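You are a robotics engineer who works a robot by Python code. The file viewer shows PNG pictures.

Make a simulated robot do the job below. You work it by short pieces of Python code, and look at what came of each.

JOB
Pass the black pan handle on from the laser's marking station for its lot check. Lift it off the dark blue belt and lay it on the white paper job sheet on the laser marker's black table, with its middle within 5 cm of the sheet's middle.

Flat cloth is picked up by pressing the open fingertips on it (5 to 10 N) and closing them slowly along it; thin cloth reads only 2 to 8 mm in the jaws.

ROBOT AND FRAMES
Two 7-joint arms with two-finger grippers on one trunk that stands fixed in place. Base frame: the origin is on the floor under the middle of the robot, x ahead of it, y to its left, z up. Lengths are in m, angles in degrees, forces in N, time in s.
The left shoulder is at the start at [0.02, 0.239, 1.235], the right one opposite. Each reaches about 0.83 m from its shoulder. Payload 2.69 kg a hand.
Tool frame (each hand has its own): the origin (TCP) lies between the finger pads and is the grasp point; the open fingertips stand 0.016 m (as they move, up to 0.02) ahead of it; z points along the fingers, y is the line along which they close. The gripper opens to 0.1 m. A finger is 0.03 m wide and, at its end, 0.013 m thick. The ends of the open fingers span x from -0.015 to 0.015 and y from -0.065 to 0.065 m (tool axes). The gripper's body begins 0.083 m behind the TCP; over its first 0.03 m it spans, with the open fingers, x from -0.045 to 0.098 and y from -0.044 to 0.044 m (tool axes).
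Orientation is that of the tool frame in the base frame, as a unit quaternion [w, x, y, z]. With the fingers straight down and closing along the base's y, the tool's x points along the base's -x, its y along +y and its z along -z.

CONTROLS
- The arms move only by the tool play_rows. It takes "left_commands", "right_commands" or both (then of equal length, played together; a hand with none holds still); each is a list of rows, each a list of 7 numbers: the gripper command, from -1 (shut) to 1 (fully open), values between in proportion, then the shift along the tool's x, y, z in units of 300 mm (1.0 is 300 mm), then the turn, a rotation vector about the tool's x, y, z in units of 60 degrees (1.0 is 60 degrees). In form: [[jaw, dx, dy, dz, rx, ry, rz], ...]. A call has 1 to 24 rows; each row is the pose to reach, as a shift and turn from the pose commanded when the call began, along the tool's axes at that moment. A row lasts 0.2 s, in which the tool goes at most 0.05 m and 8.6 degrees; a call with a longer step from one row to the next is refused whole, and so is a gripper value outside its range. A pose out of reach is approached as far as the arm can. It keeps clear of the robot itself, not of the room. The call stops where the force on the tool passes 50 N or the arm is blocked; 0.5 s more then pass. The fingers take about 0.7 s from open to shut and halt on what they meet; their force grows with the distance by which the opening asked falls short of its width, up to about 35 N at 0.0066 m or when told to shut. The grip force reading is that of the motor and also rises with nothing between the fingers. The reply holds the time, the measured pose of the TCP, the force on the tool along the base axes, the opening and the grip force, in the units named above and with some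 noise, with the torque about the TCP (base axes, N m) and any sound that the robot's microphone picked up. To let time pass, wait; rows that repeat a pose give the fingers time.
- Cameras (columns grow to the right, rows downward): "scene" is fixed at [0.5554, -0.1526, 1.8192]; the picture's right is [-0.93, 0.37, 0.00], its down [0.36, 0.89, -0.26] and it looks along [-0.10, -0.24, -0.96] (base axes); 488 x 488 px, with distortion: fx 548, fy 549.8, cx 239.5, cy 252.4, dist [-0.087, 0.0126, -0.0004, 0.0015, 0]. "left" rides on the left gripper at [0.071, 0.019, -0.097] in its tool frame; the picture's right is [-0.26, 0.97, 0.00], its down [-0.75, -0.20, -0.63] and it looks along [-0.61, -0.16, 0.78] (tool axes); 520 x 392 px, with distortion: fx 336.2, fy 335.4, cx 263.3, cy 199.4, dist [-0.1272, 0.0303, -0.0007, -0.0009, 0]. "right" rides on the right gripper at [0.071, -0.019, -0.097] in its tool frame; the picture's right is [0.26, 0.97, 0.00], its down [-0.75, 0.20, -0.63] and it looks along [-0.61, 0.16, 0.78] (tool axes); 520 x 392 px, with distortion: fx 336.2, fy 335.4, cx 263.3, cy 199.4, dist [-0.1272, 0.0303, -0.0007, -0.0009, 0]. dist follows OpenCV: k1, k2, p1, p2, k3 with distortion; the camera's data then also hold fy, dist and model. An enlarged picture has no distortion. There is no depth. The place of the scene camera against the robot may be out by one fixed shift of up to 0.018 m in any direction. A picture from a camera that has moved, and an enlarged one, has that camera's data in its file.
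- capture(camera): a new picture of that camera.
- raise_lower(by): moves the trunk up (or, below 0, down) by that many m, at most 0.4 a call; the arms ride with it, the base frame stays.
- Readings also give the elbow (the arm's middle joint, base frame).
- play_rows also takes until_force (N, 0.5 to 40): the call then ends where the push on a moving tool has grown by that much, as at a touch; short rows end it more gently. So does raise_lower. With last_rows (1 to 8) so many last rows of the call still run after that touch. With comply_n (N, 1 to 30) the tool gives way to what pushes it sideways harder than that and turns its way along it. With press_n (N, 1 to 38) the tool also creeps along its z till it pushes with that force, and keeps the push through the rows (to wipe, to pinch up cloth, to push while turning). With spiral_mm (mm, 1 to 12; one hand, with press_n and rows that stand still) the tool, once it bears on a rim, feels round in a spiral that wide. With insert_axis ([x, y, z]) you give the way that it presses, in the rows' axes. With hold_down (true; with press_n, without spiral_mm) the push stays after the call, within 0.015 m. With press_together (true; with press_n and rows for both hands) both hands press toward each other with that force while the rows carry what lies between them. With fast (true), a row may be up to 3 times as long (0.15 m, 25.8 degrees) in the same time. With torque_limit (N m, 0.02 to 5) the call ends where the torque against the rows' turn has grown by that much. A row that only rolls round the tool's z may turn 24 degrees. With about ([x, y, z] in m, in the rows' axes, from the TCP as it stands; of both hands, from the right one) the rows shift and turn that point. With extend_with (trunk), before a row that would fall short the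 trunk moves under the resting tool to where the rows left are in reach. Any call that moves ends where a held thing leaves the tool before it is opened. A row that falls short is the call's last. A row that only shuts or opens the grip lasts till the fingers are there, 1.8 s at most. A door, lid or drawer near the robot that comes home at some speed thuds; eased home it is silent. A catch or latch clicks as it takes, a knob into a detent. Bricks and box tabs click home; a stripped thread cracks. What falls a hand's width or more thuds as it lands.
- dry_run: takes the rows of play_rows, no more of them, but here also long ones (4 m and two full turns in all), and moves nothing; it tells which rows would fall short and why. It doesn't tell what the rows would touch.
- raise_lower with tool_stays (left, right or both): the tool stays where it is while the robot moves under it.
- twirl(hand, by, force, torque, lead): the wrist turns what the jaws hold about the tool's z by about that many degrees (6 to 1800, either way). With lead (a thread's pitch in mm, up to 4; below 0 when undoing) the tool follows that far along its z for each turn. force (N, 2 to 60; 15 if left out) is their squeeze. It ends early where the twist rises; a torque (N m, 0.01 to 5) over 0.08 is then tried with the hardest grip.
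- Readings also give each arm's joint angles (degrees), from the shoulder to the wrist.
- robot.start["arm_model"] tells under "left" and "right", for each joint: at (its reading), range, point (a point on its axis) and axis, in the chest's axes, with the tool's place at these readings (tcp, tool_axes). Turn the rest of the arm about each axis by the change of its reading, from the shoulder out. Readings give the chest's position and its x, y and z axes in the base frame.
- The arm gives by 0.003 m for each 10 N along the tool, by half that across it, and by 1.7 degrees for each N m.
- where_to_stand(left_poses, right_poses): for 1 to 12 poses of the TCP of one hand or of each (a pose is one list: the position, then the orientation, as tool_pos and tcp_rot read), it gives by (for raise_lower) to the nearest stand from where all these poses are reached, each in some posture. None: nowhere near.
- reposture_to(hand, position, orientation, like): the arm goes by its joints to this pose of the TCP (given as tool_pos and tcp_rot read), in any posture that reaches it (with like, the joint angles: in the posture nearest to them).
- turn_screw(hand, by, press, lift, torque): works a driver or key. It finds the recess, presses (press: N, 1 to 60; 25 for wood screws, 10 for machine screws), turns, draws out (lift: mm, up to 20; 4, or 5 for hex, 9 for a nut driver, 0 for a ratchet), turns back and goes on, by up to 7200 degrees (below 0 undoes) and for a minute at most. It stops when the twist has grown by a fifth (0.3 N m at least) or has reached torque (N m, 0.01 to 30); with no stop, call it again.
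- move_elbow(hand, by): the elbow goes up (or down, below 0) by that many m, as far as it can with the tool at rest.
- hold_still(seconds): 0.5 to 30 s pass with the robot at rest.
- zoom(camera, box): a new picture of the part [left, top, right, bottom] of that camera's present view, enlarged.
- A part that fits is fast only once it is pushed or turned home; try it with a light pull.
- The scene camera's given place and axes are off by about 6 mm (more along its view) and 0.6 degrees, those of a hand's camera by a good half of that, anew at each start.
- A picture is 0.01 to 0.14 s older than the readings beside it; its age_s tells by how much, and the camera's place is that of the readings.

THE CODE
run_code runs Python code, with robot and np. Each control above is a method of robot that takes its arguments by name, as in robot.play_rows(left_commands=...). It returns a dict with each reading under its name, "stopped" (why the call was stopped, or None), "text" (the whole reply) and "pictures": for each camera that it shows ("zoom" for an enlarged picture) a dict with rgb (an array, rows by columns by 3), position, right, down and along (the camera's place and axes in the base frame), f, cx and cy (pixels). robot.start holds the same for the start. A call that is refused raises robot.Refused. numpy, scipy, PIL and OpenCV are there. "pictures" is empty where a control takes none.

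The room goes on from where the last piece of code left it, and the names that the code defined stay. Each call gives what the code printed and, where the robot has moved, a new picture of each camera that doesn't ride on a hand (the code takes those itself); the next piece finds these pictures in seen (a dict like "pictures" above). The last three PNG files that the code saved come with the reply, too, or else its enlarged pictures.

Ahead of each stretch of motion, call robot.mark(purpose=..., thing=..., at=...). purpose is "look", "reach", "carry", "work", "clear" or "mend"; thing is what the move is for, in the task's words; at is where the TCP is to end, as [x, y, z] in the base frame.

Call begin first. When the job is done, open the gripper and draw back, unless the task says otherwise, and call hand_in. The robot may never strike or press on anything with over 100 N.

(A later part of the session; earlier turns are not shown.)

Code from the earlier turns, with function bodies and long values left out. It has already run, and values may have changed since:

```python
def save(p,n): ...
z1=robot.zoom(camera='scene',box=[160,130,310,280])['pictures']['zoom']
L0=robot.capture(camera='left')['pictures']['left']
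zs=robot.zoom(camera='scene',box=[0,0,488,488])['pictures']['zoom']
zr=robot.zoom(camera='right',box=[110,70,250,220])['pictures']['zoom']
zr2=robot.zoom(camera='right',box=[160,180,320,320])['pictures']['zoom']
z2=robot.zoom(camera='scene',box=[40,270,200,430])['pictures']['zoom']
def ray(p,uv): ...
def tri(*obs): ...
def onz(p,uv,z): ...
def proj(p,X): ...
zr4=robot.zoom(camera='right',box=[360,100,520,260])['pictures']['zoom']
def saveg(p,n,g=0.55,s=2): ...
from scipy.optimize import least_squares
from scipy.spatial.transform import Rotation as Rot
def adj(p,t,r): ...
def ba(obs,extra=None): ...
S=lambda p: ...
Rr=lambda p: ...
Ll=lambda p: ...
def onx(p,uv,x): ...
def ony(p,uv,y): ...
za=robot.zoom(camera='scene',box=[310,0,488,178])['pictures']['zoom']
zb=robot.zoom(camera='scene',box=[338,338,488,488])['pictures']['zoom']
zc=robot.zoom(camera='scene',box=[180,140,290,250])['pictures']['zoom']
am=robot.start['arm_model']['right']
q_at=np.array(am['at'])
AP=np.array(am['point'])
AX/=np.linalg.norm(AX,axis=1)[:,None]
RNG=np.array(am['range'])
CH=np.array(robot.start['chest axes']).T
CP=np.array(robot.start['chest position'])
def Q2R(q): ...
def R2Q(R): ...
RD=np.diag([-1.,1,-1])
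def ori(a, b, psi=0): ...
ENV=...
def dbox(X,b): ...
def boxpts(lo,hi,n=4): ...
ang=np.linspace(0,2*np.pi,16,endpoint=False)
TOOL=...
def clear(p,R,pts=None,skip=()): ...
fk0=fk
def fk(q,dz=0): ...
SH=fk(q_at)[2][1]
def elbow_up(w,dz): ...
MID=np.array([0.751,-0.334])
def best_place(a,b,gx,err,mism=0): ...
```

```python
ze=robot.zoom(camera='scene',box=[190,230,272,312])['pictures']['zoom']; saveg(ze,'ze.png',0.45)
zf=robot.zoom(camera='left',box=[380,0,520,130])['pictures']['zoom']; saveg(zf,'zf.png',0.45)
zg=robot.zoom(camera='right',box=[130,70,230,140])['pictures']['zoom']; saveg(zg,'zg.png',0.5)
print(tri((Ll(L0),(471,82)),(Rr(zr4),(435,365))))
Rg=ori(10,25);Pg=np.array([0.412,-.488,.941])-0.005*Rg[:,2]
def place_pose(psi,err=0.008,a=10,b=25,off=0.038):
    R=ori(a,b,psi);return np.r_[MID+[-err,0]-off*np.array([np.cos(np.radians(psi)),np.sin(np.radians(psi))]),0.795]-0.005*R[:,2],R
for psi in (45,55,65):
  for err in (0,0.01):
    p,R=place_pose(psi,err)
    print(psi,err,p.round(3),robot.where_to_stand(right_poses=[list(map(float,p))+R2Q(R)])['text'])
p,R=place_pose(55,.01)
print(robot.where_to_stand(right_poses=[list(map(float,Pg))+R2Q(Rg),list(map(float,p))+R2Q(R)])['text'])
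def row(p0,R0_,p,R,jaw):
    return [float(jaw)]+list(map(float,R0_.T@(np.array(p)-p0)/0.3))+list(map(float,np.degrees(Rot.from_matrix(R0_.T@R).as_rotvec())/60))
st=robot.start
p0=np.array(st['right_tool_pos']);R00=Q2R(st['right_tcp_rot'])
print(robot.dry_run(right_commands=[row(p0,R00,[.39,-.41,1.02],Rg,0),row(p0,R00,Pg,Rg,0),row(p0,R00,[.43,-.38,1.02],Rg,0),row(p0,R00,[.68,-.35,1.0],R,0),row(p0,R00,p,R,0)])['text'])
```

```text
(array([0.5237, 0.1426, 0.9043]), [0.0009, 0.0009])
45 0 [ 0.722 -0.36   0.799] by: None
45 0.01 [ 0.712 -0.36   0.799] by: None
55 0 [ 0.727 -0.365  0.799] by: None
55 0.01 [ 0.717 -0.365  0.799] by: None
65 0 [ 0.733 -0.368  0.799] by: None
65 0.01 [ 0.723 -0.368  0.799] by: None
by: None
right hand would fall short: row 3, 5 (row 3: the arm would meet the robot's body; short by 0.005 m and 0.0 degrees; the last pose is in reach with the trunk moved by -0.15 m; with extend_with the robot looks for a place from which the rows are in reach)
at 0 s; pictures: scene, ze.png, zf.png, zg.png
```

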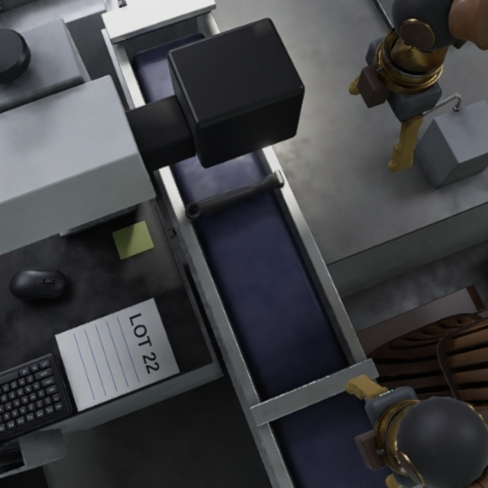

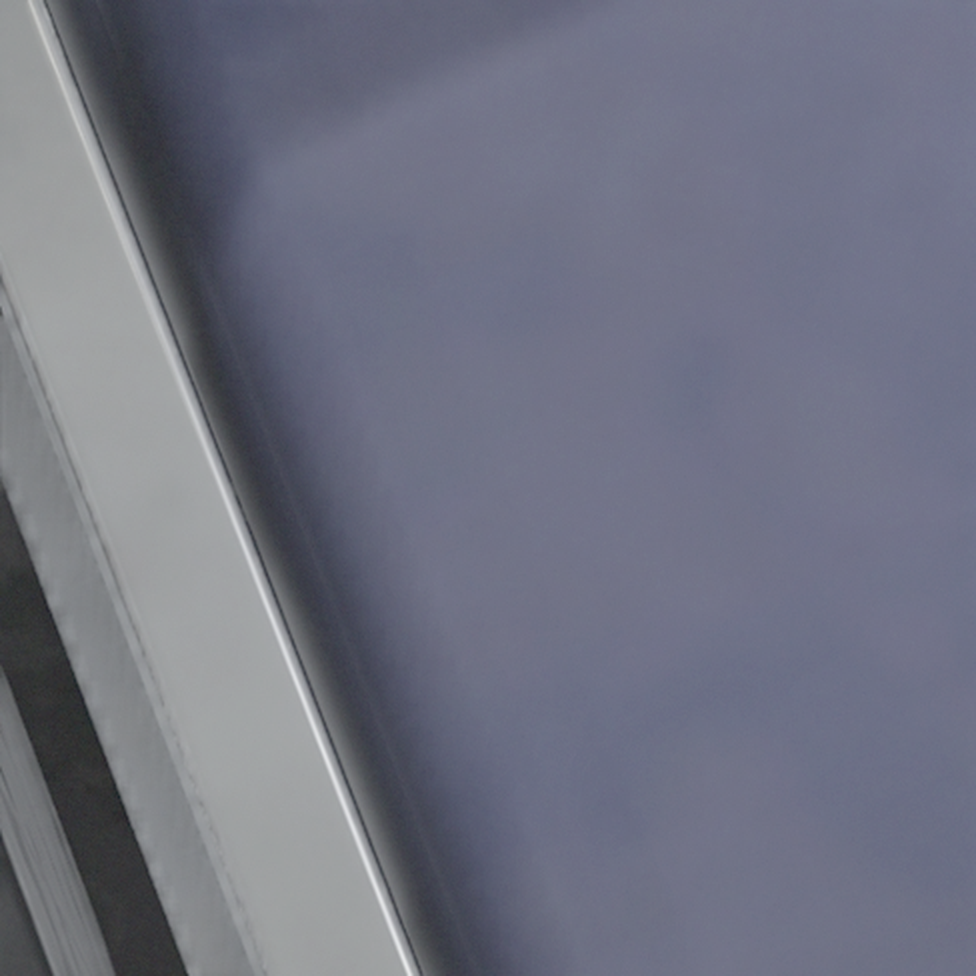

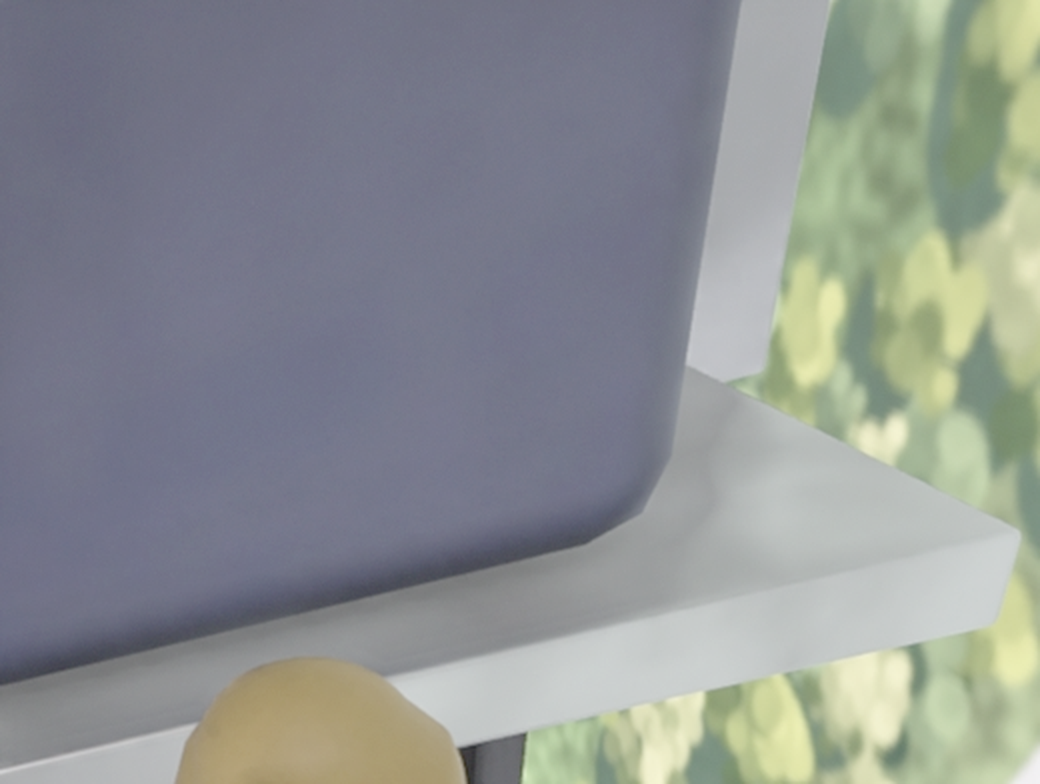

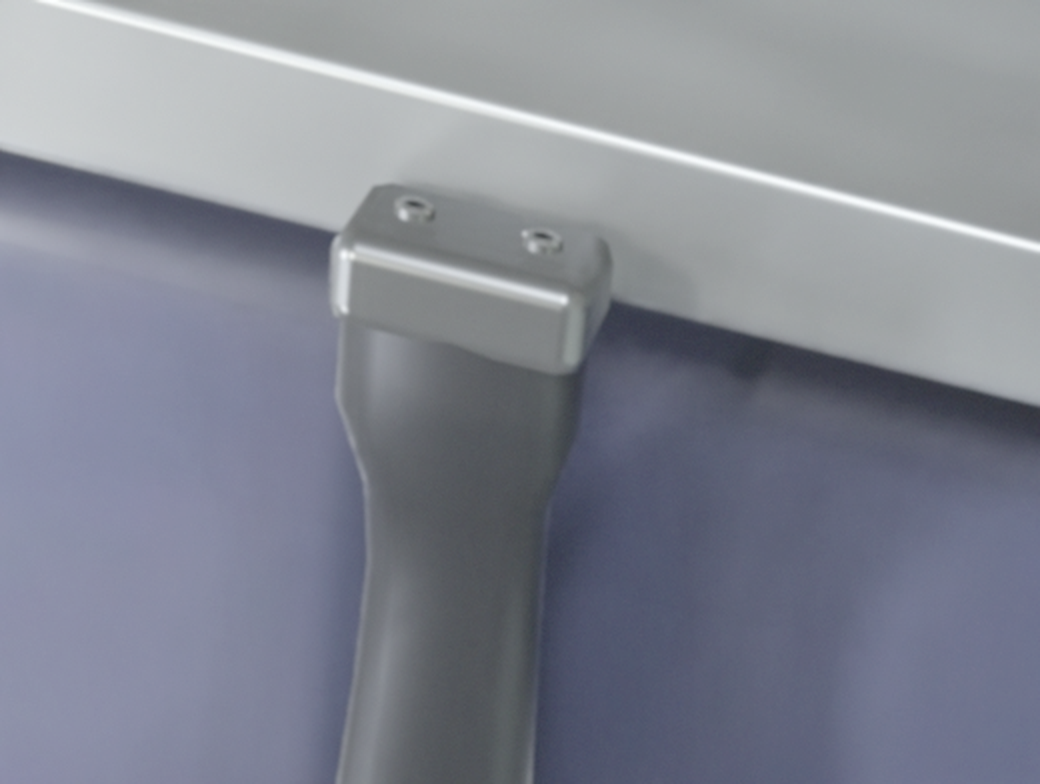

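```python
from scipy.spatial.transform import Slerp
from scipy.interpolate import PchipInterpolator
for a,b in ((10,25),(15,25)):
  for psi in (45,55):
    for err in (0.01,0.02,0.03):
        p,R=place_pose(psi,err,a,b)
        print(a,b,psi,err,p.round(3),robot.where_to_stand(right_poses=[list(map(float,p))+R2Q(R)])['text'],'|',robot.dry_run(right_commands=[row(p0,R00,Pg,ori(a,b),0),row(p0,R00,[.66,-.36,1.0],R,0),row(p0,R00,p,R,0)])['text'])
def path(ps,Rs,n,ease=True):
    ps=np.array(ps,float);rr=Rot.from_matrix(np.array(Rs))
    d=np.maximum(np.linalg.norm(np.diff(ps,axis=0),axis=1)/0.05,np.degrees((rr[:-1].inv()*rr[1:]).magnitude())/8.6)
    s=np.r_[0,np.cumsum(d)];s/=s[-1]
    t=np.arange(1,n+1)/n
    if ease: t=0.5*t+0.5*(3*t**2-2*t**3)
    t=np.clip(t,0,1)
    return PchipInterpolator(s,ps)(t),Slerp(s,rr)(t).as_matrix()
ps,Rs=path([p0,[.39,-.41,1.02],Pg,[.43,-.42,0.99],[.55,-.38,1.0],[.68,-.36,.98]],[R00,Rg,Rg,Rg,ori(10,25,30),ori(10,25,55)],24,False)
print(robot.dry_run(right_commands=[row(p0,R00,p,R,0) for p,R in zip(ps,Rs)])['text'])
def ik(p,R,q0,dz=0):
    def f(q):
        pp,RR,_=fk(q,dz);return np.r_[(pp-p)*1000,np.degrees(Rot.from_matrix(RR.T@R).as_rotvec())*5,(q-q0)*0.02]
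    s=least_squares(f,np.clip(q0,RNG[:,0]+.1,RNG[:,1]-.1),bounds=(RNG[:,0],RNG[:,1]));return s.x,np.linalg.norm(s.fun[:6])
q=q_at.copy()
for p,R in zip(ps,Rs):
    q,e=ik(p,R,q);pts=fk(q)[2];print(p.round(3),q.round(0),round(e,1),pts[3].round(3),clear(p,R,pts)[:2])
```

```text
10 25 45 0.01 [ 0.712 -0.36   0.799] by: None | right hand would fall short: row 3 (row 3: the arm is stretched; short by 0.068 m and 0.0 degrees; the last pose is in reach with the trunk moved by -0.15 m; with extend_with the robot looks for a place from which the rows are in reach)
10 25 45 0.02 [ 0.702 -0.36   0.799] by: None | right hand would fall short: row 3 (row 3: the arm is stretched; short by 0.055 m and 0.0 degrees; the last pose is in reach with the trunk moved by -0.1 m; with extend_with the robot looks for a place from which the rows are in reach)
10 25 45 0.03 [ 0.692 -0.36   0.799] by: None | right hand would fall short: row 3 (row 3: the arm is stretched; short by 0.041 m and 0.0 degrees; the last pose is in reach with the trunk moved by -0.1 m; with extend_with the robot looks for a place from which the rows are in reach)
10 25 55 0.01 [ 0.717 -0.365  0.799] by: None | right hand would fall short: row 3 (row 3: the arm is stretched; short by 0.071 m and 0.0 degrees; the last pose is in reach with the trunk moved by -0.15 m; with extend_with the robot looks for a place from which the rows are in reach)
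10 25 55 0.02 [ 0.707 -0.365  0.799] by: None | right hand would fall short: row 3 (row 3: the arm is stretched; short by 0.057 m and 0.0 degrees; the last pose is in reach with the trunk moved by -0.1 m; with extend_with the robot looks for a place from which the rows are in reach)
10 25 55 0.03 [ 0.697 -0.365  0.799] by: None | right hand would fall short: row 3 (row 3: the arm is stretched; short by 0.041 m and 0.0 degrees; the last pose is in reach with the trunk moved by -0.1 m; with extend_with the robot looks for a place from which the rows are in reach)
15 25 45 0.01 [ 0.712 -0.36   0.799] by: None | right hand would fall short: row 3 (row 3: the arm is stretched; short by 0.055 m and 0.0 degrees; the last pose is in reach with the trunk moved by -0.1 m; with extend_with the robot looks for a place from which the rows are in reach)
15 25 45 0.02 [ 0.702 -0.36   0.799] by: None | right hand would fall short: row 3 (row 3: the arm is stretched; short by 0.041 m and 0.0 degrees; the last pose is in reach with the trunk moved by -0.1 m; with extend_with the robot looks for a place from which the rows are in reach)
15 25 45 0.03 [ 0.692 -0.36   0.799] by: -0.2 | right hand would fall short: row 3 (row 3: the arm is stretched; short by 0.024 m and 0.0 degrees; the last pose is in reach with the trunk moved by -0.05 m; with extend_with the robot looks for a place from which the rows are in reach)
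15 25 55 0.01 [ 0.717 -0.365  0.799] by: None | right hand would fall short: row 3 (row 3: the arm is stretched; short by 0.063 m and 0.0 degrees; the last pose is in reach with the trunk moved by -0.15 m; with extend_with the robot looks for a place from which the rows are in reach)
15 25 55 0.02 [ 0.707 -0.365  0.799] by: None | right hand would fall short: row 3 (row 3: the arm is stretched; short by 0.047 m and 0.0 degrees; the last pose is in reach with the trunk moved by -0.1 m; with extend_with the robot looks for a place from which the rows are in reach)
15 25 55 0.03 [ 0.697 -0.365  0.799] by: None | right hand would fall short: row 3 (row 3: the arm is stretched; short by 0.032 m and 0.0 degrees; the last pose is in reach with the trunk moved by -0.05 m; with extend_with the robot looks for a place from which the rows are in reach)
every row is in reach
[ 0.298 -0.409  1.181] [168. -10. -42. 126.  18. -50. -52.] 0.0 [ 0.134 -0.2    1.543] [(0.045, 'body/head'), (0.081, 'ring/head')]
[ 0.318 -0.409  1.153] [164. -10. -39. 127.  21. -41. -51.] 0.0 [ 0.156 -0.201  1.535] [(0.032, 'body/head'), (0.062, 'ring/head')]
[ 0.336 -0.409  1.126] [160. -10. -36. 128.  24. -33. -50.] 0.0 [ 0.179 -0.201  1.525] [(0.032, 'body/head'), (0.055, 'ring/head')]
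[ 0.352 -0.409  1.1  ] [156.  -9. -33. 129.  26. -25. -49.] 0.0 [ 0.201 -0.201  1.514] [(0.037, 'body/head'), (0.059, 'ring/head')]
[ 0.366 -0.41   1.074] [151.  -9. -30. 129.  28. -17. -48.] 0.0 [ 0.223 -0.2    1.5  ] [(0.041, 'body/head'), (0.058, 'cam/head')]
[ 0.378 -0.41   1.05 ] [146.  -9. -27. 128.  30. -10. -47.] 0.0 [ 0.245 -0.199  1.483] [(0.045, 'body/head'), (0.056, 'cam/head')]
[ 0.388 -0.41   1.026] [141. -10. -25. 128.  32.  -3. -45.] 0.0 [ 0.265 -0.196  1.464] [(0.049, 'body/head'), (0.058, 'cam/head')]
[ 0.395 -0.418  1.001] [137.  -7. -24. 126.  32.   1. -45.] 0.0 [ 0.284 -0.21   1.446] [(0.047, 'body/head'), (0.051, 'cam/head')]
[ 0.401 -0.447  0.974] [132.  -1. -25. 121.  30.   5. -46.] 0.0 [ 0.302 -0.246  1.426] [(0.033, 'body/head'), (0.034, 'body/lens')]
[ 0.406 -0.476  0.952] [128.   5. -26. 117.  28.   6. -48.] 0.0 [ 0.312 -0.279  1.407] [(0.015, 'body/lens'), (0.022, 'cam/head')]
[ 0.412 -0.485  0.946] [127.   6. -26. 114.  28.   5. -48.] 0.0 [ 0.316 -0.286  1.399] [(0.009, 'body/lens'), (0.022, 'ring/head')]
[ 0.418 -0.463  0.963] [129.   1. -26. 116.  30.   3. -46.] 0.0 [ 0.313 -0.256  1.41 ] [(0.022, 'body/lens'), (0.024, 'body/head')]
[ 0.425 -0.43   0.985] [131.  -7. -26. 118.  32.  -2. -44.] 0.0 [ 0.304 -0.213  1.422] [(0.043, 'body/head'), (0.046, 'cam/head')]
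[ 0.436 -0.415  0.992] [132.  -9. -25. 118.  32.  -3. -44.] 0.0 [ 0.3   -0.2    1.426] [(0.053, 'body/head'), (0.054, 'cam/head')]
[ 0.451 -0.405  0.995] [133.  -8. -23. 116.  30.  -3. -46.] 0.0 [ 0.298 -0.202  1.428] [(0.052, 'cam/head'), (0.058, 'body/head')]
[ 0.472 -0.398  0.997] [133.  -8. -22. 113.  28.  -3. -49.] 0.0 [ 0.299 -0.205  1.428] [(0.046, 'cam/head'), (0.061, 'body/head')]
[ 0.495 -0.392  0.998] [132.  -7. -21. 110.  25.  -4. -51.] 0.0 [ 0.301 -0.211  1.425] [(0.042, 'cam/head'), (0.053, 'cam/lens')]
[ 0.52  -0.386  1.   ] [131.  -5. -20. 105.  23.  -6. -54.] 0.0 [ 0.305 -0.218  1.421] [(0.037, 'cam/head'), (0.049, 'cam/lens')]
[ 0.544 -0.381  1.   ] [130.  -4. -19. 100.  21.  -8. -57.] 0.0 [ 0.31  -0.226  1.415] [(0.033, 'cam/head'), (0.046, 'cam/lens')]
[ 0.569 -0.376  0.999] [128.  -2. -17.  95.  18.  -9. -60.] 0.0 [ 0.315 -0.236  1.407] [(0.029, 'cam/head'), (0.044, 'cam/lens')]
[ 0.595 -0.371  0.997] [126.   0. -16.  89.  16. -12. -63.] 0.0 [ 0.322 -0.247  1.395] [(0.028, 'cam/head'), (0.04, 'cam/neck')]
[ 0.622 -0.367  0.992] [123.   2. -14.  82.  14. -15. -66.] 0.0 [ 0.33  -0.258  1.379] [(0.027, 'cam/housing'), (0.037, 'cam/neck')]
[ 0.65  -0.363  0.987] [119.   5. -12.  73.  12. -19. -70.] 0.0 [ 0.339 -0.27   1.357] [(0.016, 'cam/housing'), (0.035, 'cam/neck')]
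[ 0.68 -0.36  0.98] [113.   7.  -9.  62.  10. -24. -74.] 0.0 [ 0.348 -0.281  1.329] [(0.014, 'cam/housing'), (0.043, 'cam/neck')]
at 0 s; pictures: scene
```

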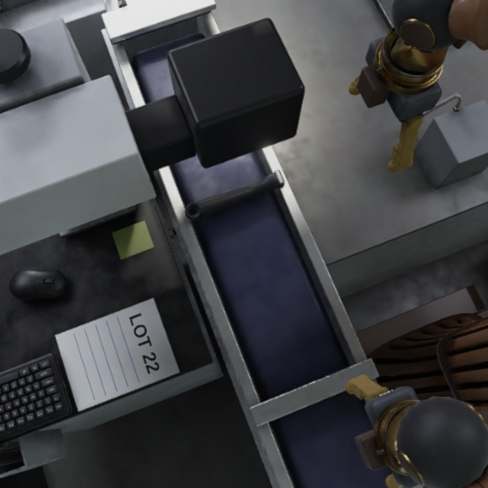

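```python
A,B=14,26
Rg=ori(A,B);Pg=np.array([0.413,-.488,.941])-0.004*Rg[:,2]
Ppre=Pg-0.065*Rg[:,2]+0.02*Rg[:,1]
ps,Rs=path([p0,[.35,-.412,1.08],Ppre],[R00,ori(A*.7,B*.7),Rg],9)
print([clear(p,R)[0] for p,R in zip(ps,Rs)])
rows=[row(p0,R00,p,R,j) for p,R,j in zip(ps,Rs,np.clip(np.linspace(.85,-.2,9),0,1))]
d=robot.dry_run(right_commands=rows)['text'];print(d)
def show(r):
    print(r['stopped'],{k:r[k] for k in r if k.startswith('right') or k in('time_s','chest position','left_tool_pos','sound')})
if 'every row' in d:
    robot.mark(purpose='reach',thing='black pan handle',at=list(map(float,Pg)))
    r=robot.play_rows(right_commands=rows);print(r['text'])
    R1=robot.capture(camera='right')['pictures']['right'];saveg(R1,'r1.png')
    s1=robot.zoom(camera='scene',box=[180,90,380,290])['pictures']['zoom'];saveg(s1,'s1.png')
```

```text
[(0.059, 'body/head'), (0.044, 'body/head'), (0.037, 'body/head'), (0.036, 'body/head'), (0.04, 'body/head'), (0.039, 'body/head'), (0.033, 'body/head'), (0.03, 'body/head'), (0.032, 'body/head')]
every row is in reach
time_s: 3.2
left_tool_pos: [0.425, -0.0704, 1.1602]
left_tcp_rot: [-0.001, -0.001, 1.0, 0.001]
left_contact_force: [-0.2, -0.5, 0.8]
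left_ft_torque: [0.0, 0.03, 0.04]
left_opening: 0.1002
left_grasp_force: 0.0
left_joint angles: [116.1, 0.9, 82.0, 81.0, 116.1, 87.2, -102.4]
left_elbow: [0.3128, 0.2149, 1.3731]
right_tool_pos: [0.3965, -0.4425, 0.9926]
right_tcp_rot: [0.118, -0.028, 0.968, -0.221]
right_contact_force: [0.4, -0.6, -0.3]
right_ft_torque: [0.02, 0.0, -0.05]
right_opening: 0.05
right_grasp_force: 0.1
right_joint angles: [137.0, 1.0, -23.5, 126.3, 27.5, 10.4, -46.4]
right_elbow: [0.2607, -0.2572, 1.4503]
right joints allow a turn about the tool's z of: [290.0, -190.0]
trunk travel left (down, up): [-0.462, 0.228]
chest position: [0.0209, 0.0006, 1.2346]
chest axes: [[0.9999, 0.0001, -0.0172], [-0.0001, 1.0, 0.0002], [0.0172, -0.0002, 0.9999]]
at 3 s; pictures: scene, r1.png, s1.png
```

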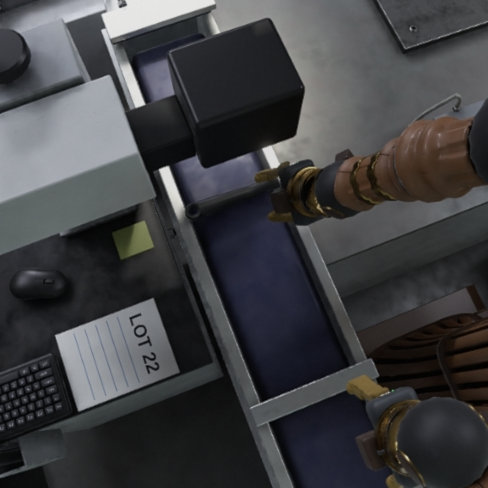

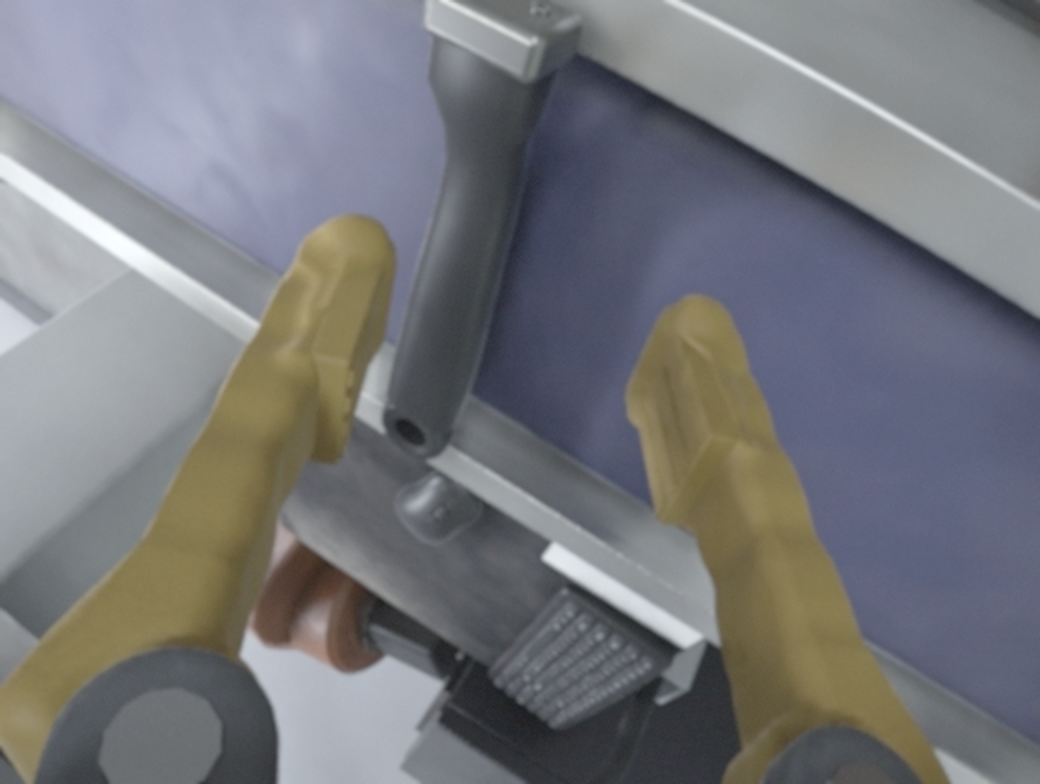

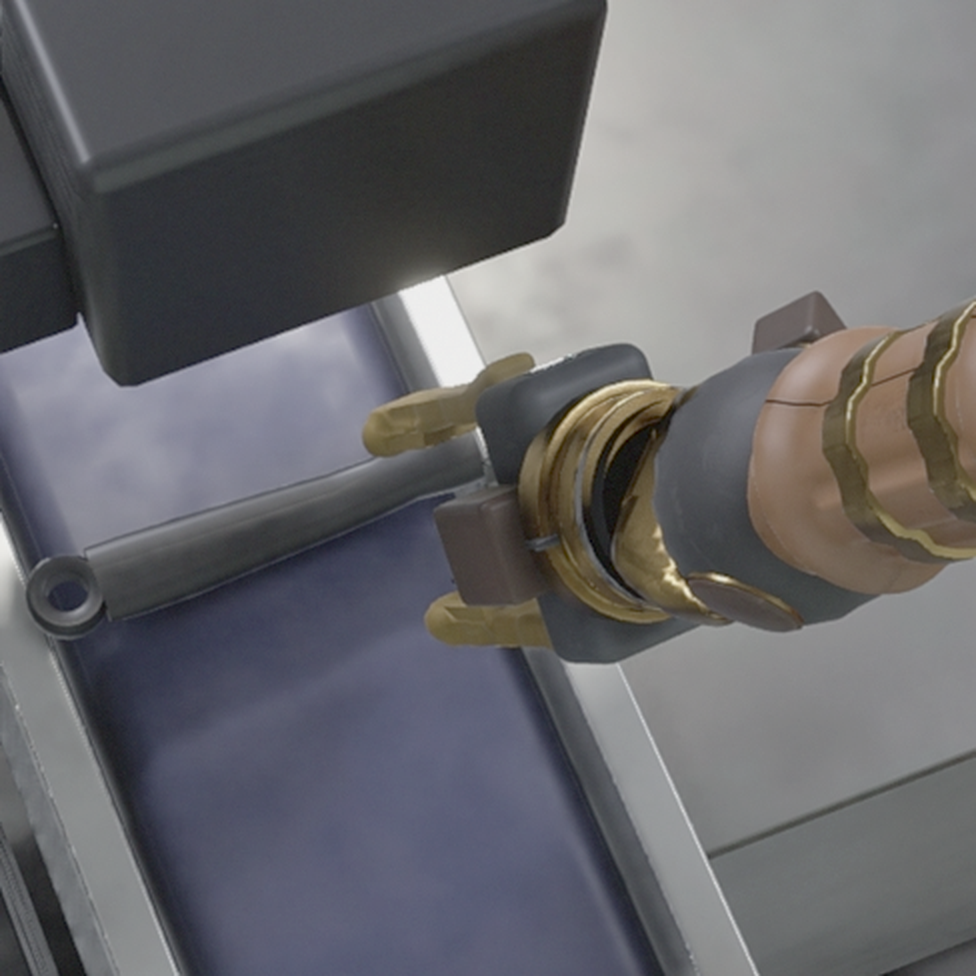

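```python
print('screw',tri((Rr(R1),(270,4.5)),(Rr(zg),(270.5,120))))
print('metal corner',tri((Rr(R1),(267,21)),(Rr(zg),(286,149)),(S(zc),(461,187))))
print('ring',tri((Rr(R1),(205,215)),(Rr(zr),(224,335)),(S(z1),(108,265))))
print('sheet',tri((Rr(R1),(541/2,559/2)),(Rr(zr2),(154,241)),(S(z2),(52,198))))
for uv in [(493,80),(487,130),(482,190),(471,230),(459,280),(446,330),(431,390)]:
    print(uv,ony(Rr(R1),np.array(uv)/2,-0.488))
for uv in [(457,400),(458,520),(453,620),(443,720)]:
    print('zg',uv,onz(Rr(zg),np.array(uv)/2,0.945))
for uv in [(820,372),(700,428),(570,482),(400,548),(185,612)]:
    print('zc',uv,ony(S(zc),np.array(uv)/2,-0.488))
pc=np.array(r['right_tool_pos']);Rc=Q2R(r['right_tcp_rot'])
print('tcp px',proj(Rr(R1),pc)*2,[proj(Rr(R1),pc+Rc@[0,s*.025,0])*2 for s in(-1,1)],[proj(Rr(R1),pc+Rc@[0,s*.031,0.019])*2 for s in(-1,1)])
print('scene tips',[proj(S(s1),pc+Rc@[0,s*.031,0.019])*2 for s in(-1,1)],'cam corner',proj(S(s1),pc+Rc@[.098,-.035,-.113])*2)
```

```text
screw (array([ 0.3651, -0.4831,  0.9299]), [0.0001, 0.0001])
metal corner (array([ 0.3623, -0.4754,  0.9507]), [0.0015, 0.0008, 0.0007])
ring (array([ 0.5249, -0.4874,  0.9406]), [0.0013, 0.0012, 0.0003])
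sheet (array([ 0.8495, -0.4081,  0.7872]), [0.0018, 0.0019, 0.0004])
(493, 80) [ 0.3833 -0.488   0.9343]
(487, 130) [ 0.3985 -0.488   0.9308]
(482, 190) [ 0.4209 -0.488   0.9245]
(471, 230) [ 0.4354 -0.488   0.9251]
(459, 280) [ 0.4568 -0.488   0.9248]
(446, 330) [ 0.481  -0.488   0.9254]
(431, 390) [ 0.5165 -0.488   0.9259]
zg (457, 400) [ 0.3797 -0.4882  0.945 ]
zg (458, 520) [ 0.3943 -0.4868  0.945 ]
zg (453, 620) [ 0.4073 -0.4862  0.945 ]
zg (443, 720) [ 0.4209 -0.4862  0.945 ]
zc (820, 372) [ 0.3776 -0.488   0.9392]
zc (700, 428) [ 0.4029 -0.488   0.9332]
zc (570, 482) [ 0.4305 -0.488   0.9303]
zc (400, 548) [ 0.4665 -0.488   0.9289]
zc (185, 612) [ 0.511  -0.488   0.9373]
tcp px [524.76091119 363.24147489] [array([387.3800843 , 334.24162746]), array([653.35025011, 390.71185843])] [array([372.89201354, 274.44126599]), array([666.30213537, 340.54353666])]
scene tips [array([404.0771002 , 441.67376121]), array([463.15727765, 612.5796225 ])] cam corner [852.55998768 291.38128148]
at 3 s; pictures: none, as the robot has not moved
```

```python
zh=robot.zoom(camera='right',box=[120,0,360,235])['pictures']['zoom'];saveg(zh,'zh.png',0.5)
saveg(zr,'zr_.png',0.5)
zi=robot.zoom(camera='right',box=[180,0,320,120])['pictures']['zoom'];saveg(zi,'zi.png',0.5)
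```

```text
at 3 s; pictures: zh.png, zr_.png, zi.png
```

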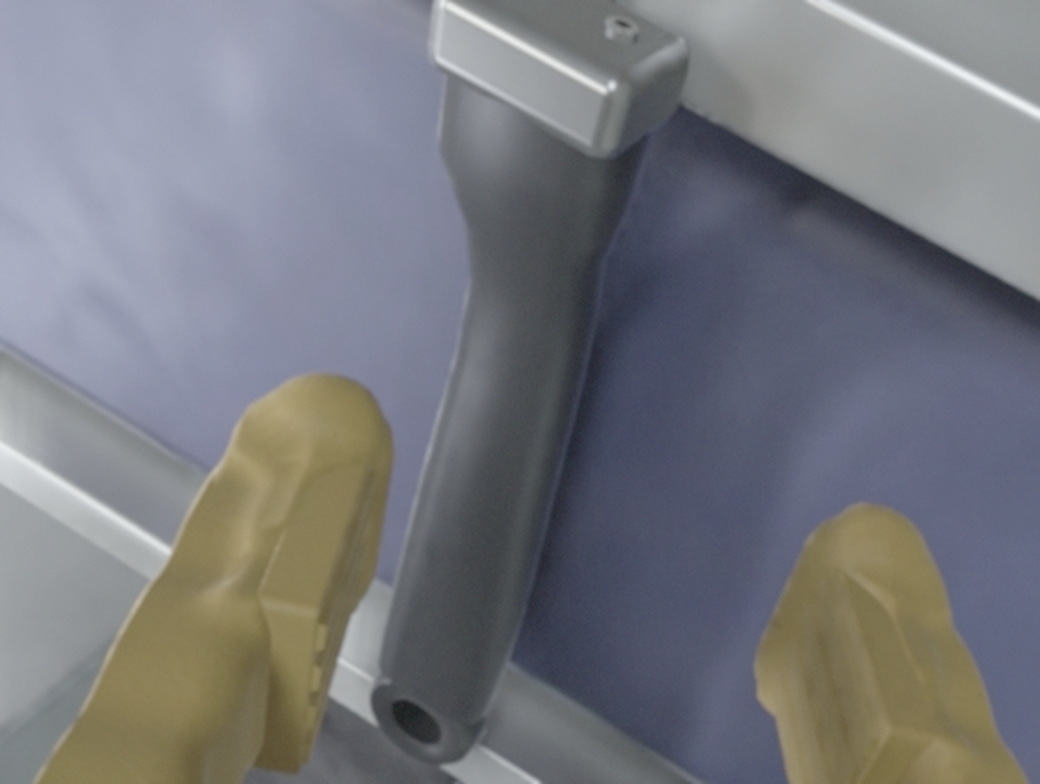

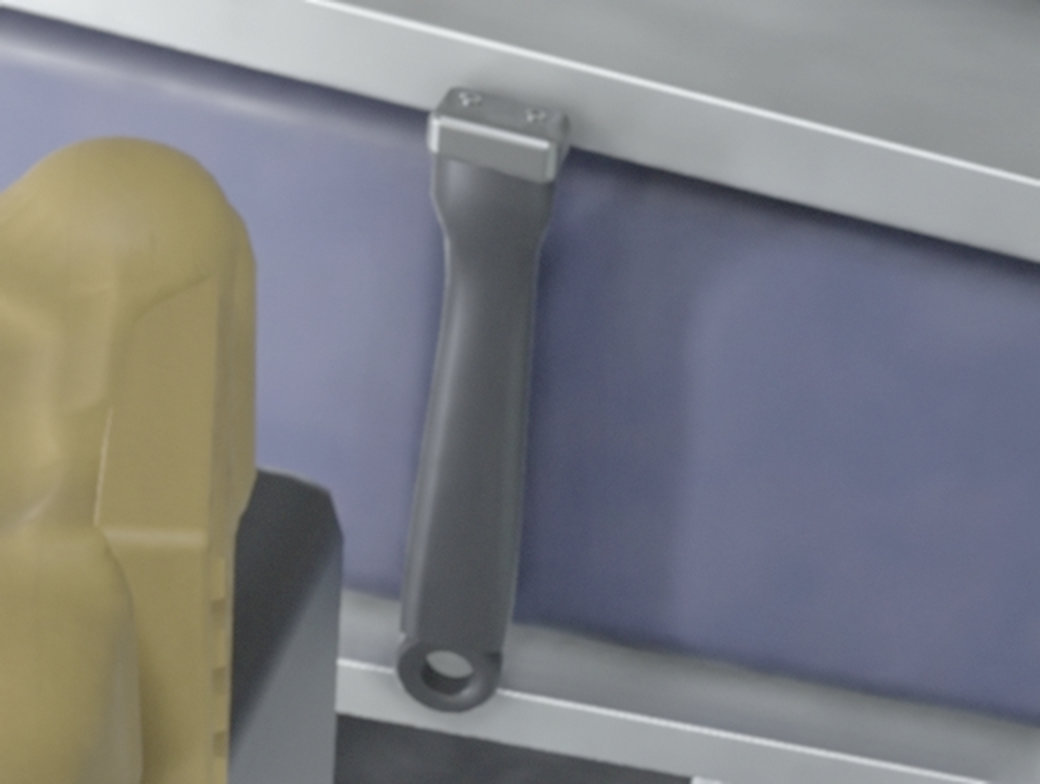

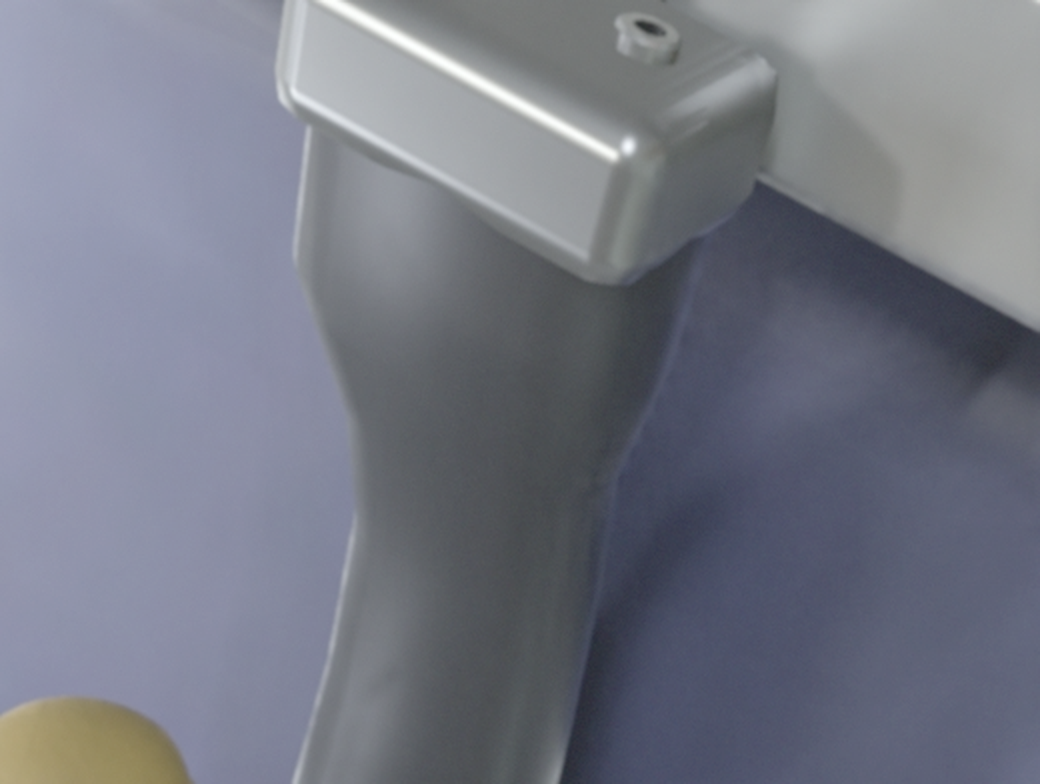

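```python
def line2(p,uv):
    o,d=ray(p,np.array(uv)/2);o=o[[0,2]];d=d[[0,2]];d/=np.linalg.norm(d);n=np.array([-d[1],d[0]]);return n,n@o
views=[(Ll(zf),(300,610),(500,655)),(Rr(zr),(700,650),(700,723)),(Rr(zh),(100,402),(100,503)),(S(ze),(330,560),(250,560))]
E=np.array([0.535,0.931]);M=[];b=[]
for p,be,re in views:
    n,d=line2(p,be);n2,d2=line2(p,re);corr=n2@E-d2
    print(np.degrees(np.arctan2(n[1],n[0])).round(1),round(corr,4),round(d+corr-n@E,4))
    M.append([n[0],n[1],1]);b.append(d+corr)
s=np.linalg.lstsq(np.array(M),np.array(b),rcond=None)[0];print(s,'top',s[1]+s[2],np.array(M)@s-b)
for rad in (0.01,0.015,0.02):
    s=np.linalg.lstsq(np.array(M)[:,:2],np.array(b)-rad,rcond=None)[0];print(rad,s,'top',s[1]+rad,(np.array(M)[:,:2]@s+rad-b).round(4))
for z in (0.9,0.91,0.92): print(z,onz(Rr(zr),(345,190),z),onz(Rr(zr),(343,270),z),onz(S(zc),(300,372),z),onz(S(zc),(200,425),z))
print('notch',tri((Rr(zg),(375,181)),(Rr(zi),(500,180))))
print('shadow corner',onz(Rr(zi),(452,85),.931),onz(Rr(zg),(345,138),.931),onz(S(zc),(461,232),.931))
# silhouettes
sil={'r0':(Rr(zr),[(433,190),(447,240),(443,300),(430,400),(416,500),(403,600)],[(553,200),(541,245),(535,300),(530,400),(524,500),(515,600)]),
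'r1':(Rr(zh),[(440,145),(469,235),(470,290),(455,360),(430,450),(406,550),(384,650)],[(642,160),(608,255),(597,310),(582,390),(556,490),(534,580),(510,660)]),
's':(S(zc),[(790,305),(725,357),(680,383),(600,412),(450,457),(300,502),(160,547)],[(830,442),(765,457),(700,486),(600,530),(480,588),(340,642),(205,682)])}
def tangent(p,pts,x,z=0.932):
    X=np.array([onz(p,np.array(uv)/2,z) for uv in pts]);y=np.interp(x,X[:,0],X[:,1]);o=p['position'];d=np.array([y-o[1],z-o[2]]);d/=np.linalg.norm(d);n=np.array([-d[1],d[0]]);return n,n@[y,z]
for x in (0.385,0.40,0.41,0.42,0.435,0.45,0.47,0.5):
    M=[];b=[];w=[]
    for k,(p,l,rr) in sil.items():
        n1,d1=tangent(p,l,x);n2,d2=tangent(p,rr,x);M.append((n1+n2)/2);b.append((d1+d2)/2);c=np.array([-.487,.932]);w.append((d2-n2@c)-(d1-n1@c))
    M=np.array(M);b=np.array(b)
    print(x,np.linalg.solve(M[:2],b[:2]).round(4),np.linalg.solve(M[[0,2]],b[[0,2]]).round(4),np.round(w,4))
```

```text
26.7 -0.001 -0.0177
38.2 0.0008 -0.0211
53.8 -0.0009 -0.0231
-2.4 -0.002 -0.0104
[ 0.53294543  0.91480443 -0.00901046] top 0.9057939622481257 [-3.88717803e-04  4.84958205e-04 -1.51891218e-04  5.56508166e-05]
0.01 [0.51448782 0.90636582] top 0.9163658234702861 [-0.0017 -0.0002  0.0012  0.001 ]
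0.015 [0.50963323 0.90414636] top 0.9191463607424354 [-0.002  -0.0004  0.0015  0.0012]
0.02 [0.50477864 0.9019269 ] top 0.9219268980145846 [-0.0023 -0.0006  0.0018  0.0015]
0.9 [ 0.4401 -0.4384  0.9   ] [ 0.4923 -0.431   0.9   ] [ 0.4412 -0.4446  0.9   ] [ 0.4865 -0.4387  0.9   ]
0.91 [ 0.4344 -0.4382  0.91  ] [ 0.4854 -0.431   0.91  ] [ 0.4425 -0.4416  0.91  ] [ 0.4874 -0.4357  0.91  ]
0.92 [ 0.4288 -0.438   0.92  ] [ 0.4785 -0.431   0.92  ] [ 0.4438 -0.4385  0.92  ] [ 0.4882 -0.4327  0.92  ]
notch (array([ 0.398 , -0.4614,  0.8753]), [0.001, 0.001])
shadow corner [ 0.3642 -0.4622  0.931 ] [ 0.3644 -0.4658  0.931 ] [ 0.3647 -0.4656  0.931 ]
0.385 [-0.4902  0.9316] [-0.4902  0.9313] [0.0267 0.0285 0.0246]
0.4 [-0.4894  0.9277] [-0.489   0.9303] [0.0215 0.024  0.0204]
0.41 [-0.4904  0.9202] [-0.4892  0.9284] [0.0214 0.0219 0.0206]
0.42 [-0.4904  0.9187] [-0.4889  0.9285] [0.0221 0.0225 0.0212]
0.435 [-0.4901  0.9195] [-0.4887  0.9289] [0.0236 0.0238 0.0232]
0.45 [-0.4898  0.9207] [-0.4887  0.9283] [0.0251 0.0254 0.0255]
0.47 [-0.4898  0.921 ] [-0.4884  0.93  ] [0.027  0.0272 0.0274]
0.5 [-0.4897  0.9222] [-0.4877  0.9356] [0.0291 0.0288 0.028 ]
at 3 s; pictures: none, as the robot has not moved
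```

```python
TOOL['body']=np.r_[boxpts([-.022,-.046,-.113],[.022,.046,-.07],5),boxpts([-.046,-.018,-.113],[0,.018,-.083])]
TOOL['cam']=boxpts([.04,-.045,-.125],[.10,.005,-.083],4)
BELT=0.919
HB=np.array([[.361,0,.931],[.385,0,.924],[.40,0,.922],[.42,0,.9197],[.45,0,.919],[.47,0,.920],[.5,0,.926],[.512,0,.929],[.539,0,.936]])+[0,-.487,0]
HM=np.array([0.45,-.487,.9285])
def grasp_pose(a,b,gx,op=0.036,marg=0.001):
    R=ori(a,b);corner=R@[.015,op/2+.013,.019];z=BELT+marg-corner[2]
    return np.array([gx,-.487+(z-.9285)*np.tan(np.radians(b)),z]),R
def place_from(pg,Rg_,a,b,m,psi,err=0,ey=0):
    R=ori(a-m,b,psi);D=R@Rg_.T
    mid=D@(HM-pg);low=((HB-pg)@D.T)[:,2].min()
    return np.r_[MID+[-err,ey]-mid[:2],0.785-low],R
for a,b in [(33,14),(35,10),(35,14),(38,5),(38,8),(40,0),(40,5),(42,0),(42,5)]:
  for gx in (0.405,):
    pg,R_=grasp_pose(a,b,gx);out=[]
    for m in (0,6,10):
        best=(-1,)
        for psi in range(-60,81,10):
            p,R=place_from(pg,R_,a,b,m,psi);w=p-.205*R[:,2]
            for dz in (0,-.04,-.08,-.12,-.15):
                e=elbow_up(w,dz)
                if e is None: continue
                c=[k for k in clear(p,R,[0,0,0,e]) if 'table' not in k[1] or k[0]<0.02]
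                if c[0][0]>best[0]: best=(c[0][0],c[0][1],psi,dz)
        out.append(best)
    print(a,b,pg.round(3),clear(pg,R_)[:2],out)
```

```text
33 14 [ 0.405 -0.481  0.951] [(0.013, 'ring/head'), (0.016, 'body/lens')] [(0.028, 'fore/conv', 50, -0.15), (0.039, 'cam/flange', 50, -0.15), (0.023, 'cam/flange', 40, -0.12)]
35 10 [ 0.405 -0.483  0.949] [(0.012, 'ring/head'), (0.015, 'body/lens')] [(0.018, 'cam/flange', 40, -0.12), (0.022, 'cam/flange', 40, -0.12), (0.026, 'cam/flange', 40, -0.15)]
35 14 [ 0.405 -0.481  0.951] [(0.017, 'ring/head'), (0.019, 'body/lens')] [(0.024, 'fore/conv', 50, -0.15), (0.038, 'cam/flange', 50, -0.15), (0.021, 'cam/flange', 40, -0.08)]
38 5 [ 0.405 -0.485  0.947] [(0.008, 'body/lens'), (0.018, 'ring/head')] [(0.018, 'fore/conv', 40, -0.15), (0.008, 'cam/flange', -40, -0.15), (0.012, 'cam/flange', 30, -0.12)]
38 8 [ 0.405 -0.484  0.948] [(0.012, 'body/lens'), (0.019, 'ring/head')] [(0.019, 'cam/flange', 40, -0.12), (0.022, 'cam/flange', 40, -0.12), (0.026, 'cam/flange', 40, -0.15)]
40 0 [ 0.405 -0.487  0.944] [(0.013, 'body/lens'), (0.024, 'ring/head')] [(0.017, 'cam/flange', -50, -0.15), (0.009, 'cam/flange', 30, -0.12), (0.006, 'cam/flange', -40, -0.12)]
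40 5 [ 0.405 -0.485  0.947] [(0.012, 'body/lens'), (0.024, 'ring/head')] [(0.013, 'fore/conv', 40, -0.15), (0.006, 'cam/flange', -40, -0.12), (0.01, 'cam/flange', 30, -0.12)]
42 0 [ 0.405 -0.487  0.944] [(0.017, 'body/lens'), (0.029, 'ring/lens')] [(0.016, 'cam/flange', -50, -0.15), (0.02, 'cam/flange', -50, -0.15), (0.012, 'cam/flange', 30, -0.15)]
42 5 [ 0.405 -0.485  0.947] [(0.015, 'body/lens'), (0.029, 'ring/head')] [(0.009, 'fore/conv', 40, -0.15), (0.023, 'cam/flange', 40, -0.15), (0.009, 'cam/flange', -40, -0.15)]
at 3 s; pictures: none, as the robot has not moved
```

```python
def ontool(p,uv,pt,Rt,y):
    o,d=ray(p,np.array(uv)/2);o=Rt.T@(o-pt);d=Rt.T@d;return (o+d*(y-o[1])/d[1]).round(4)
print('scene outer',[ontool(S(za),uv,p0,R00,.062) for uv in [(412,915),(440,942),(500,925),(543,905),(548,870),(575,720),(485,700)]])
print('R0 pad',[ontool(Rr(zr4),uv,p0,R00,.05) for uv in [(345,337),(290,360),(178,520),(170,580),(190,615),(188,780),(390,650),(325,622)]])
print('R0 outer',[ontool(Rr(zr4),uv,p0,R00,.058) for uv in [(360,336),(410,350),(445,400),(468,530)]])
A,B=38,9
Pg,Rg=grasp_pose(A,B,0.406,op=0.04,marg=0.0005);print(Pg)
P2=Pg-0.02*Rg[:,2]+0.002*Rg[:,1]
ps,Rs=path([pc,[.386,-.465,.978],P2,Pg],[Rc,ori(32,17),Rg,Rg],16,False)
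q=np.array(r['right_joint angles'])
for p,R in zip(ps,Rs):
    q,e=ik(p,R,q);pts=fk(q)[2]
    f=[(p+R@[.015,s*.025,.019]).round(3) for s in(-1,1)]
    print(p.round(3),q.round(0),pts[3].round(3),clear(p,R,pts)[:2],f)
print(robot.dry_run(right_commands=[row(pc,Rc,p,R,0) for p,R in zip(ps,Rs)])['text'])
# side table and box near the robot
for z in (.8,.85,.9,.95): print(z,[onz(S(za),np.array(uv)/2,z) for uv in [(665,652),(795,892),(790,520)]],onz(S(zs),(330,262),z))
```

```text
scene outer [array([-0.0284,  0.062 , -0.0203]), array([-0.0138,  0.062 ,  0.0069]), array([0.003 , 0.062 , 0.0114]), array([0.0134, 0.062 , 0.0087]), array([ 0.0068,  0.062 , -0.0155]), array([-0.015 ,  0.062 , -0.1012]), array([-0.0427,  0.062 , -0.1285])]
R0 pad [array([0.0167, 0.05  , 0.0052]), array([0.0107, 0.05  , 0.0104]), array([-0.0101,  0.05  ,  0.0123]), array([-0.0143,  0.05  ,  0.008 ]), array([-0.0133,  0.05  ,  0.0022]), array([-0.0213,  0.05  , -0.0111]), array([ 0.006 ,  0.05  , -0.0209]), array([ 0.0014,  0.05  , -0.0134])]
R0 outer [array([0.0121, 0.058 , 0.0153]), array([0.0155, 0.058 , 0.008 ]), array([0.0156, 0.058 , 0.0005]), array([ 0.011 ,  0.058 , -0.0106])]
[ 0.406      -0.483821    0.94857143]
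[ 0.394 -0.444  0.992] [138.   5. -23. 128.  25.  14. -47.] [ 0.278 -0.277  1.452] [(0.031, 'body/head'), (0.04, 'body/lens')] [array([ 0.385, -0.477,  0.982]), array([ 0.385, -0.431,  0.961])]
[ 0.392 -0.447  0.991] [140.   9. -22. 129.  23.  17. -47.] [ 0.271 -0.298  1.454] [(0.028, 'body/head'), (0.037, 'body/lens')] [array([ 0.383, -0.479,  0.98 ]), array([ 0.383, -0.433,  0.96 ])]
[ 0.39  -0.449  0.99 ] [141.  12. -22. 130.  20.  20. -48.] [ 0.264 -0.317  1.456] [(0.025, 'body/head'), (0.034, 'body/lens')] [array([ 0.382, -0.481,  0.978]), array([ 0.382, -0.435,  0.959])]
[ 0.389 -0.451  0.988] [142.  16. -22. 130.  17.  22. -48.] [ 0.256 -0.337  1.456] [(0.022, 'body/head'), (0.031, 'body/lens')] [array([ 0.381, -0.483,  0.976]), array([ 0.382, -0.436,  0.957])]
[ 0.388 -0.453  0.987] [143.  19. -22. 131.  15.  25. -48.] [ 0.248 -0.355  1.454] [(0.019, 'body/head'), (0.028, 'body/lens')] [array([ 0.381, -0.485,  0.974]), array([ 0.381, -0.438,  0.956])]
[ 0.387 -0.456  0.985] [144.  23. -22. 131.  12.  27. -49.] [ 0.24  -0.373  1.451] [(0.016, 'body/head'), (0.025, 'body/lens')] [array([ 0.381, -0.487,  0.972]), array([ 0.382, -0.44 ,  0.954])]
[ 0.386 -0.458  0.983] [145.  26. -23. 132.   9.  28. -49.] [ 0.231 -0.391  1.448] [(0.013, 'body/head'), (0.022, 'body/lens')] [array([ 0.382, -0.49 ,  0.969]), array([ 0.382, -0.443,  0.952])]
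[ 0.386 -0.461  0.981] [146.  30. -23. 132.   6.  30. -50.] [ 0.222 -0.407  1.443] [(0.009, 'body/head'), (0.021, 'body/lens')] [array([ 0.382, -0.492,  0.966]), array([ 0.382, -0.445,  0.951])]
[ 0.386 -0.463  0.979] [147.  33. -24. 132.   3.  31. -50.] [ 0.212 -0.423  1.438] [(0.01, 'body/head'), (0.02, 'body/lens')] [array([ 0.383, -0.495,  0.964]), array([ 0.383, -0.447,  0.949])]
[ 0.386 -0.466  0.977] [148.  36. -25. 131.   0.  32. -50.] [ 0.202 -0.438  1.432] [(0.014, 'body/head'), (0.019, 'body/lens')] [array([ 0.384, -0.497,  0.961]), array([ 0.384, -0.449,  0.947])]
[ 0.387 -0.469  0.975] [149.  39. -26. 131.  -2.  31. -50.] [ 0.191 -0.452  1.426] [(0.018, 'body/head'), (0.019, 'ring/head')] [array([ 0.385, -0.499,  0.958]), array([ 0.385, -0.451,  0.945])]
[ 0.388 -0.472  0.972] [151.  42. -27. 130.  -5.  30. -50.] [ 0.18  -0.465  1.419] [(0.018, 'body/head'), (0.019, 'ring/head')] [array([ 0.387, -0.502,  0.955]), array([ 0.387, -0.453,  0.943])]
[ 0.39  -0.475  0.969] [152.  45. -27. 129.  -7.  29. -50.] [ 0.169 -0.477  1.411] [(0.016, 'body/head'), (0.019, 'ring/head')] [array([ 0.389, -0.505,  0.951]), array([ 0.389, -0.456,  0.941])]
[ 0.393 -0.478  0.965] [153.  49. -28. 127. -10.  28. -50.] [ 0.159 -0.489  1.402] [(0.018, 'body/lens'), (0.018, 'ring/head')] [array([ 0.392, -0.507,  0.946]), array([ 0.392, -0.458,  0.937])]
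[ 0.397 -0.481  0.959] [152.  50. -27. 125. -11.  27. -50.] [ 0.158 -0.495  1.393] [(0.014, 'body/lens'), (0.019, 'ring/head')] [array([ 0.397, -0.51 ,  0.939]), array([ 0.397, -0.46 ,  0.931])]
[ 0.406 -0.484  0.949] [149.  51. -24. 123. -10.  27. -51.] [ 0.166 -0.497  1.382] [(0.014, 'body/lens'), (0.018, 'ring/head')] [array([ 0.406, -0.512,  0.929]), array([ 0.406, -0.463,  0.921])]
every row is in reach
0.8 [array([-0.0254, -0.5482,  0.8   ]), array([-0.0246, -0.437 ,  0.8   ]), array([-0.0991, -0.5824,  0.8   ])] [ 0.3044 -0.3424  0.8   ]
0.85 [array([ 0.0034, -0.5292,  0.85  ]), array([ 0.0042, -0.4235,  0.85  ]), array([-0.0666, -0.5618,  0.85  ])] [ 0.3172 -0.3335  0.85  ]
0.9 [array([ 0.0323, -0.5103,  0.9   ]), array([ 0.0331, -0.41  ,  0.9   ]), array([-0.0342, -0.5412,  0.9   ])] [ 0.3299 -0.3246  0.9   ]
0.95 [array([ 0.0612, -0.4913,  0.95  ]), array([ 0.0619, -0.3965,  0.95  ]), array([-0.0017, -0.5206,  0.95  ])] [ 0.3426 -0.3157  0.95  ]
at 3 s; pictures: scene
```

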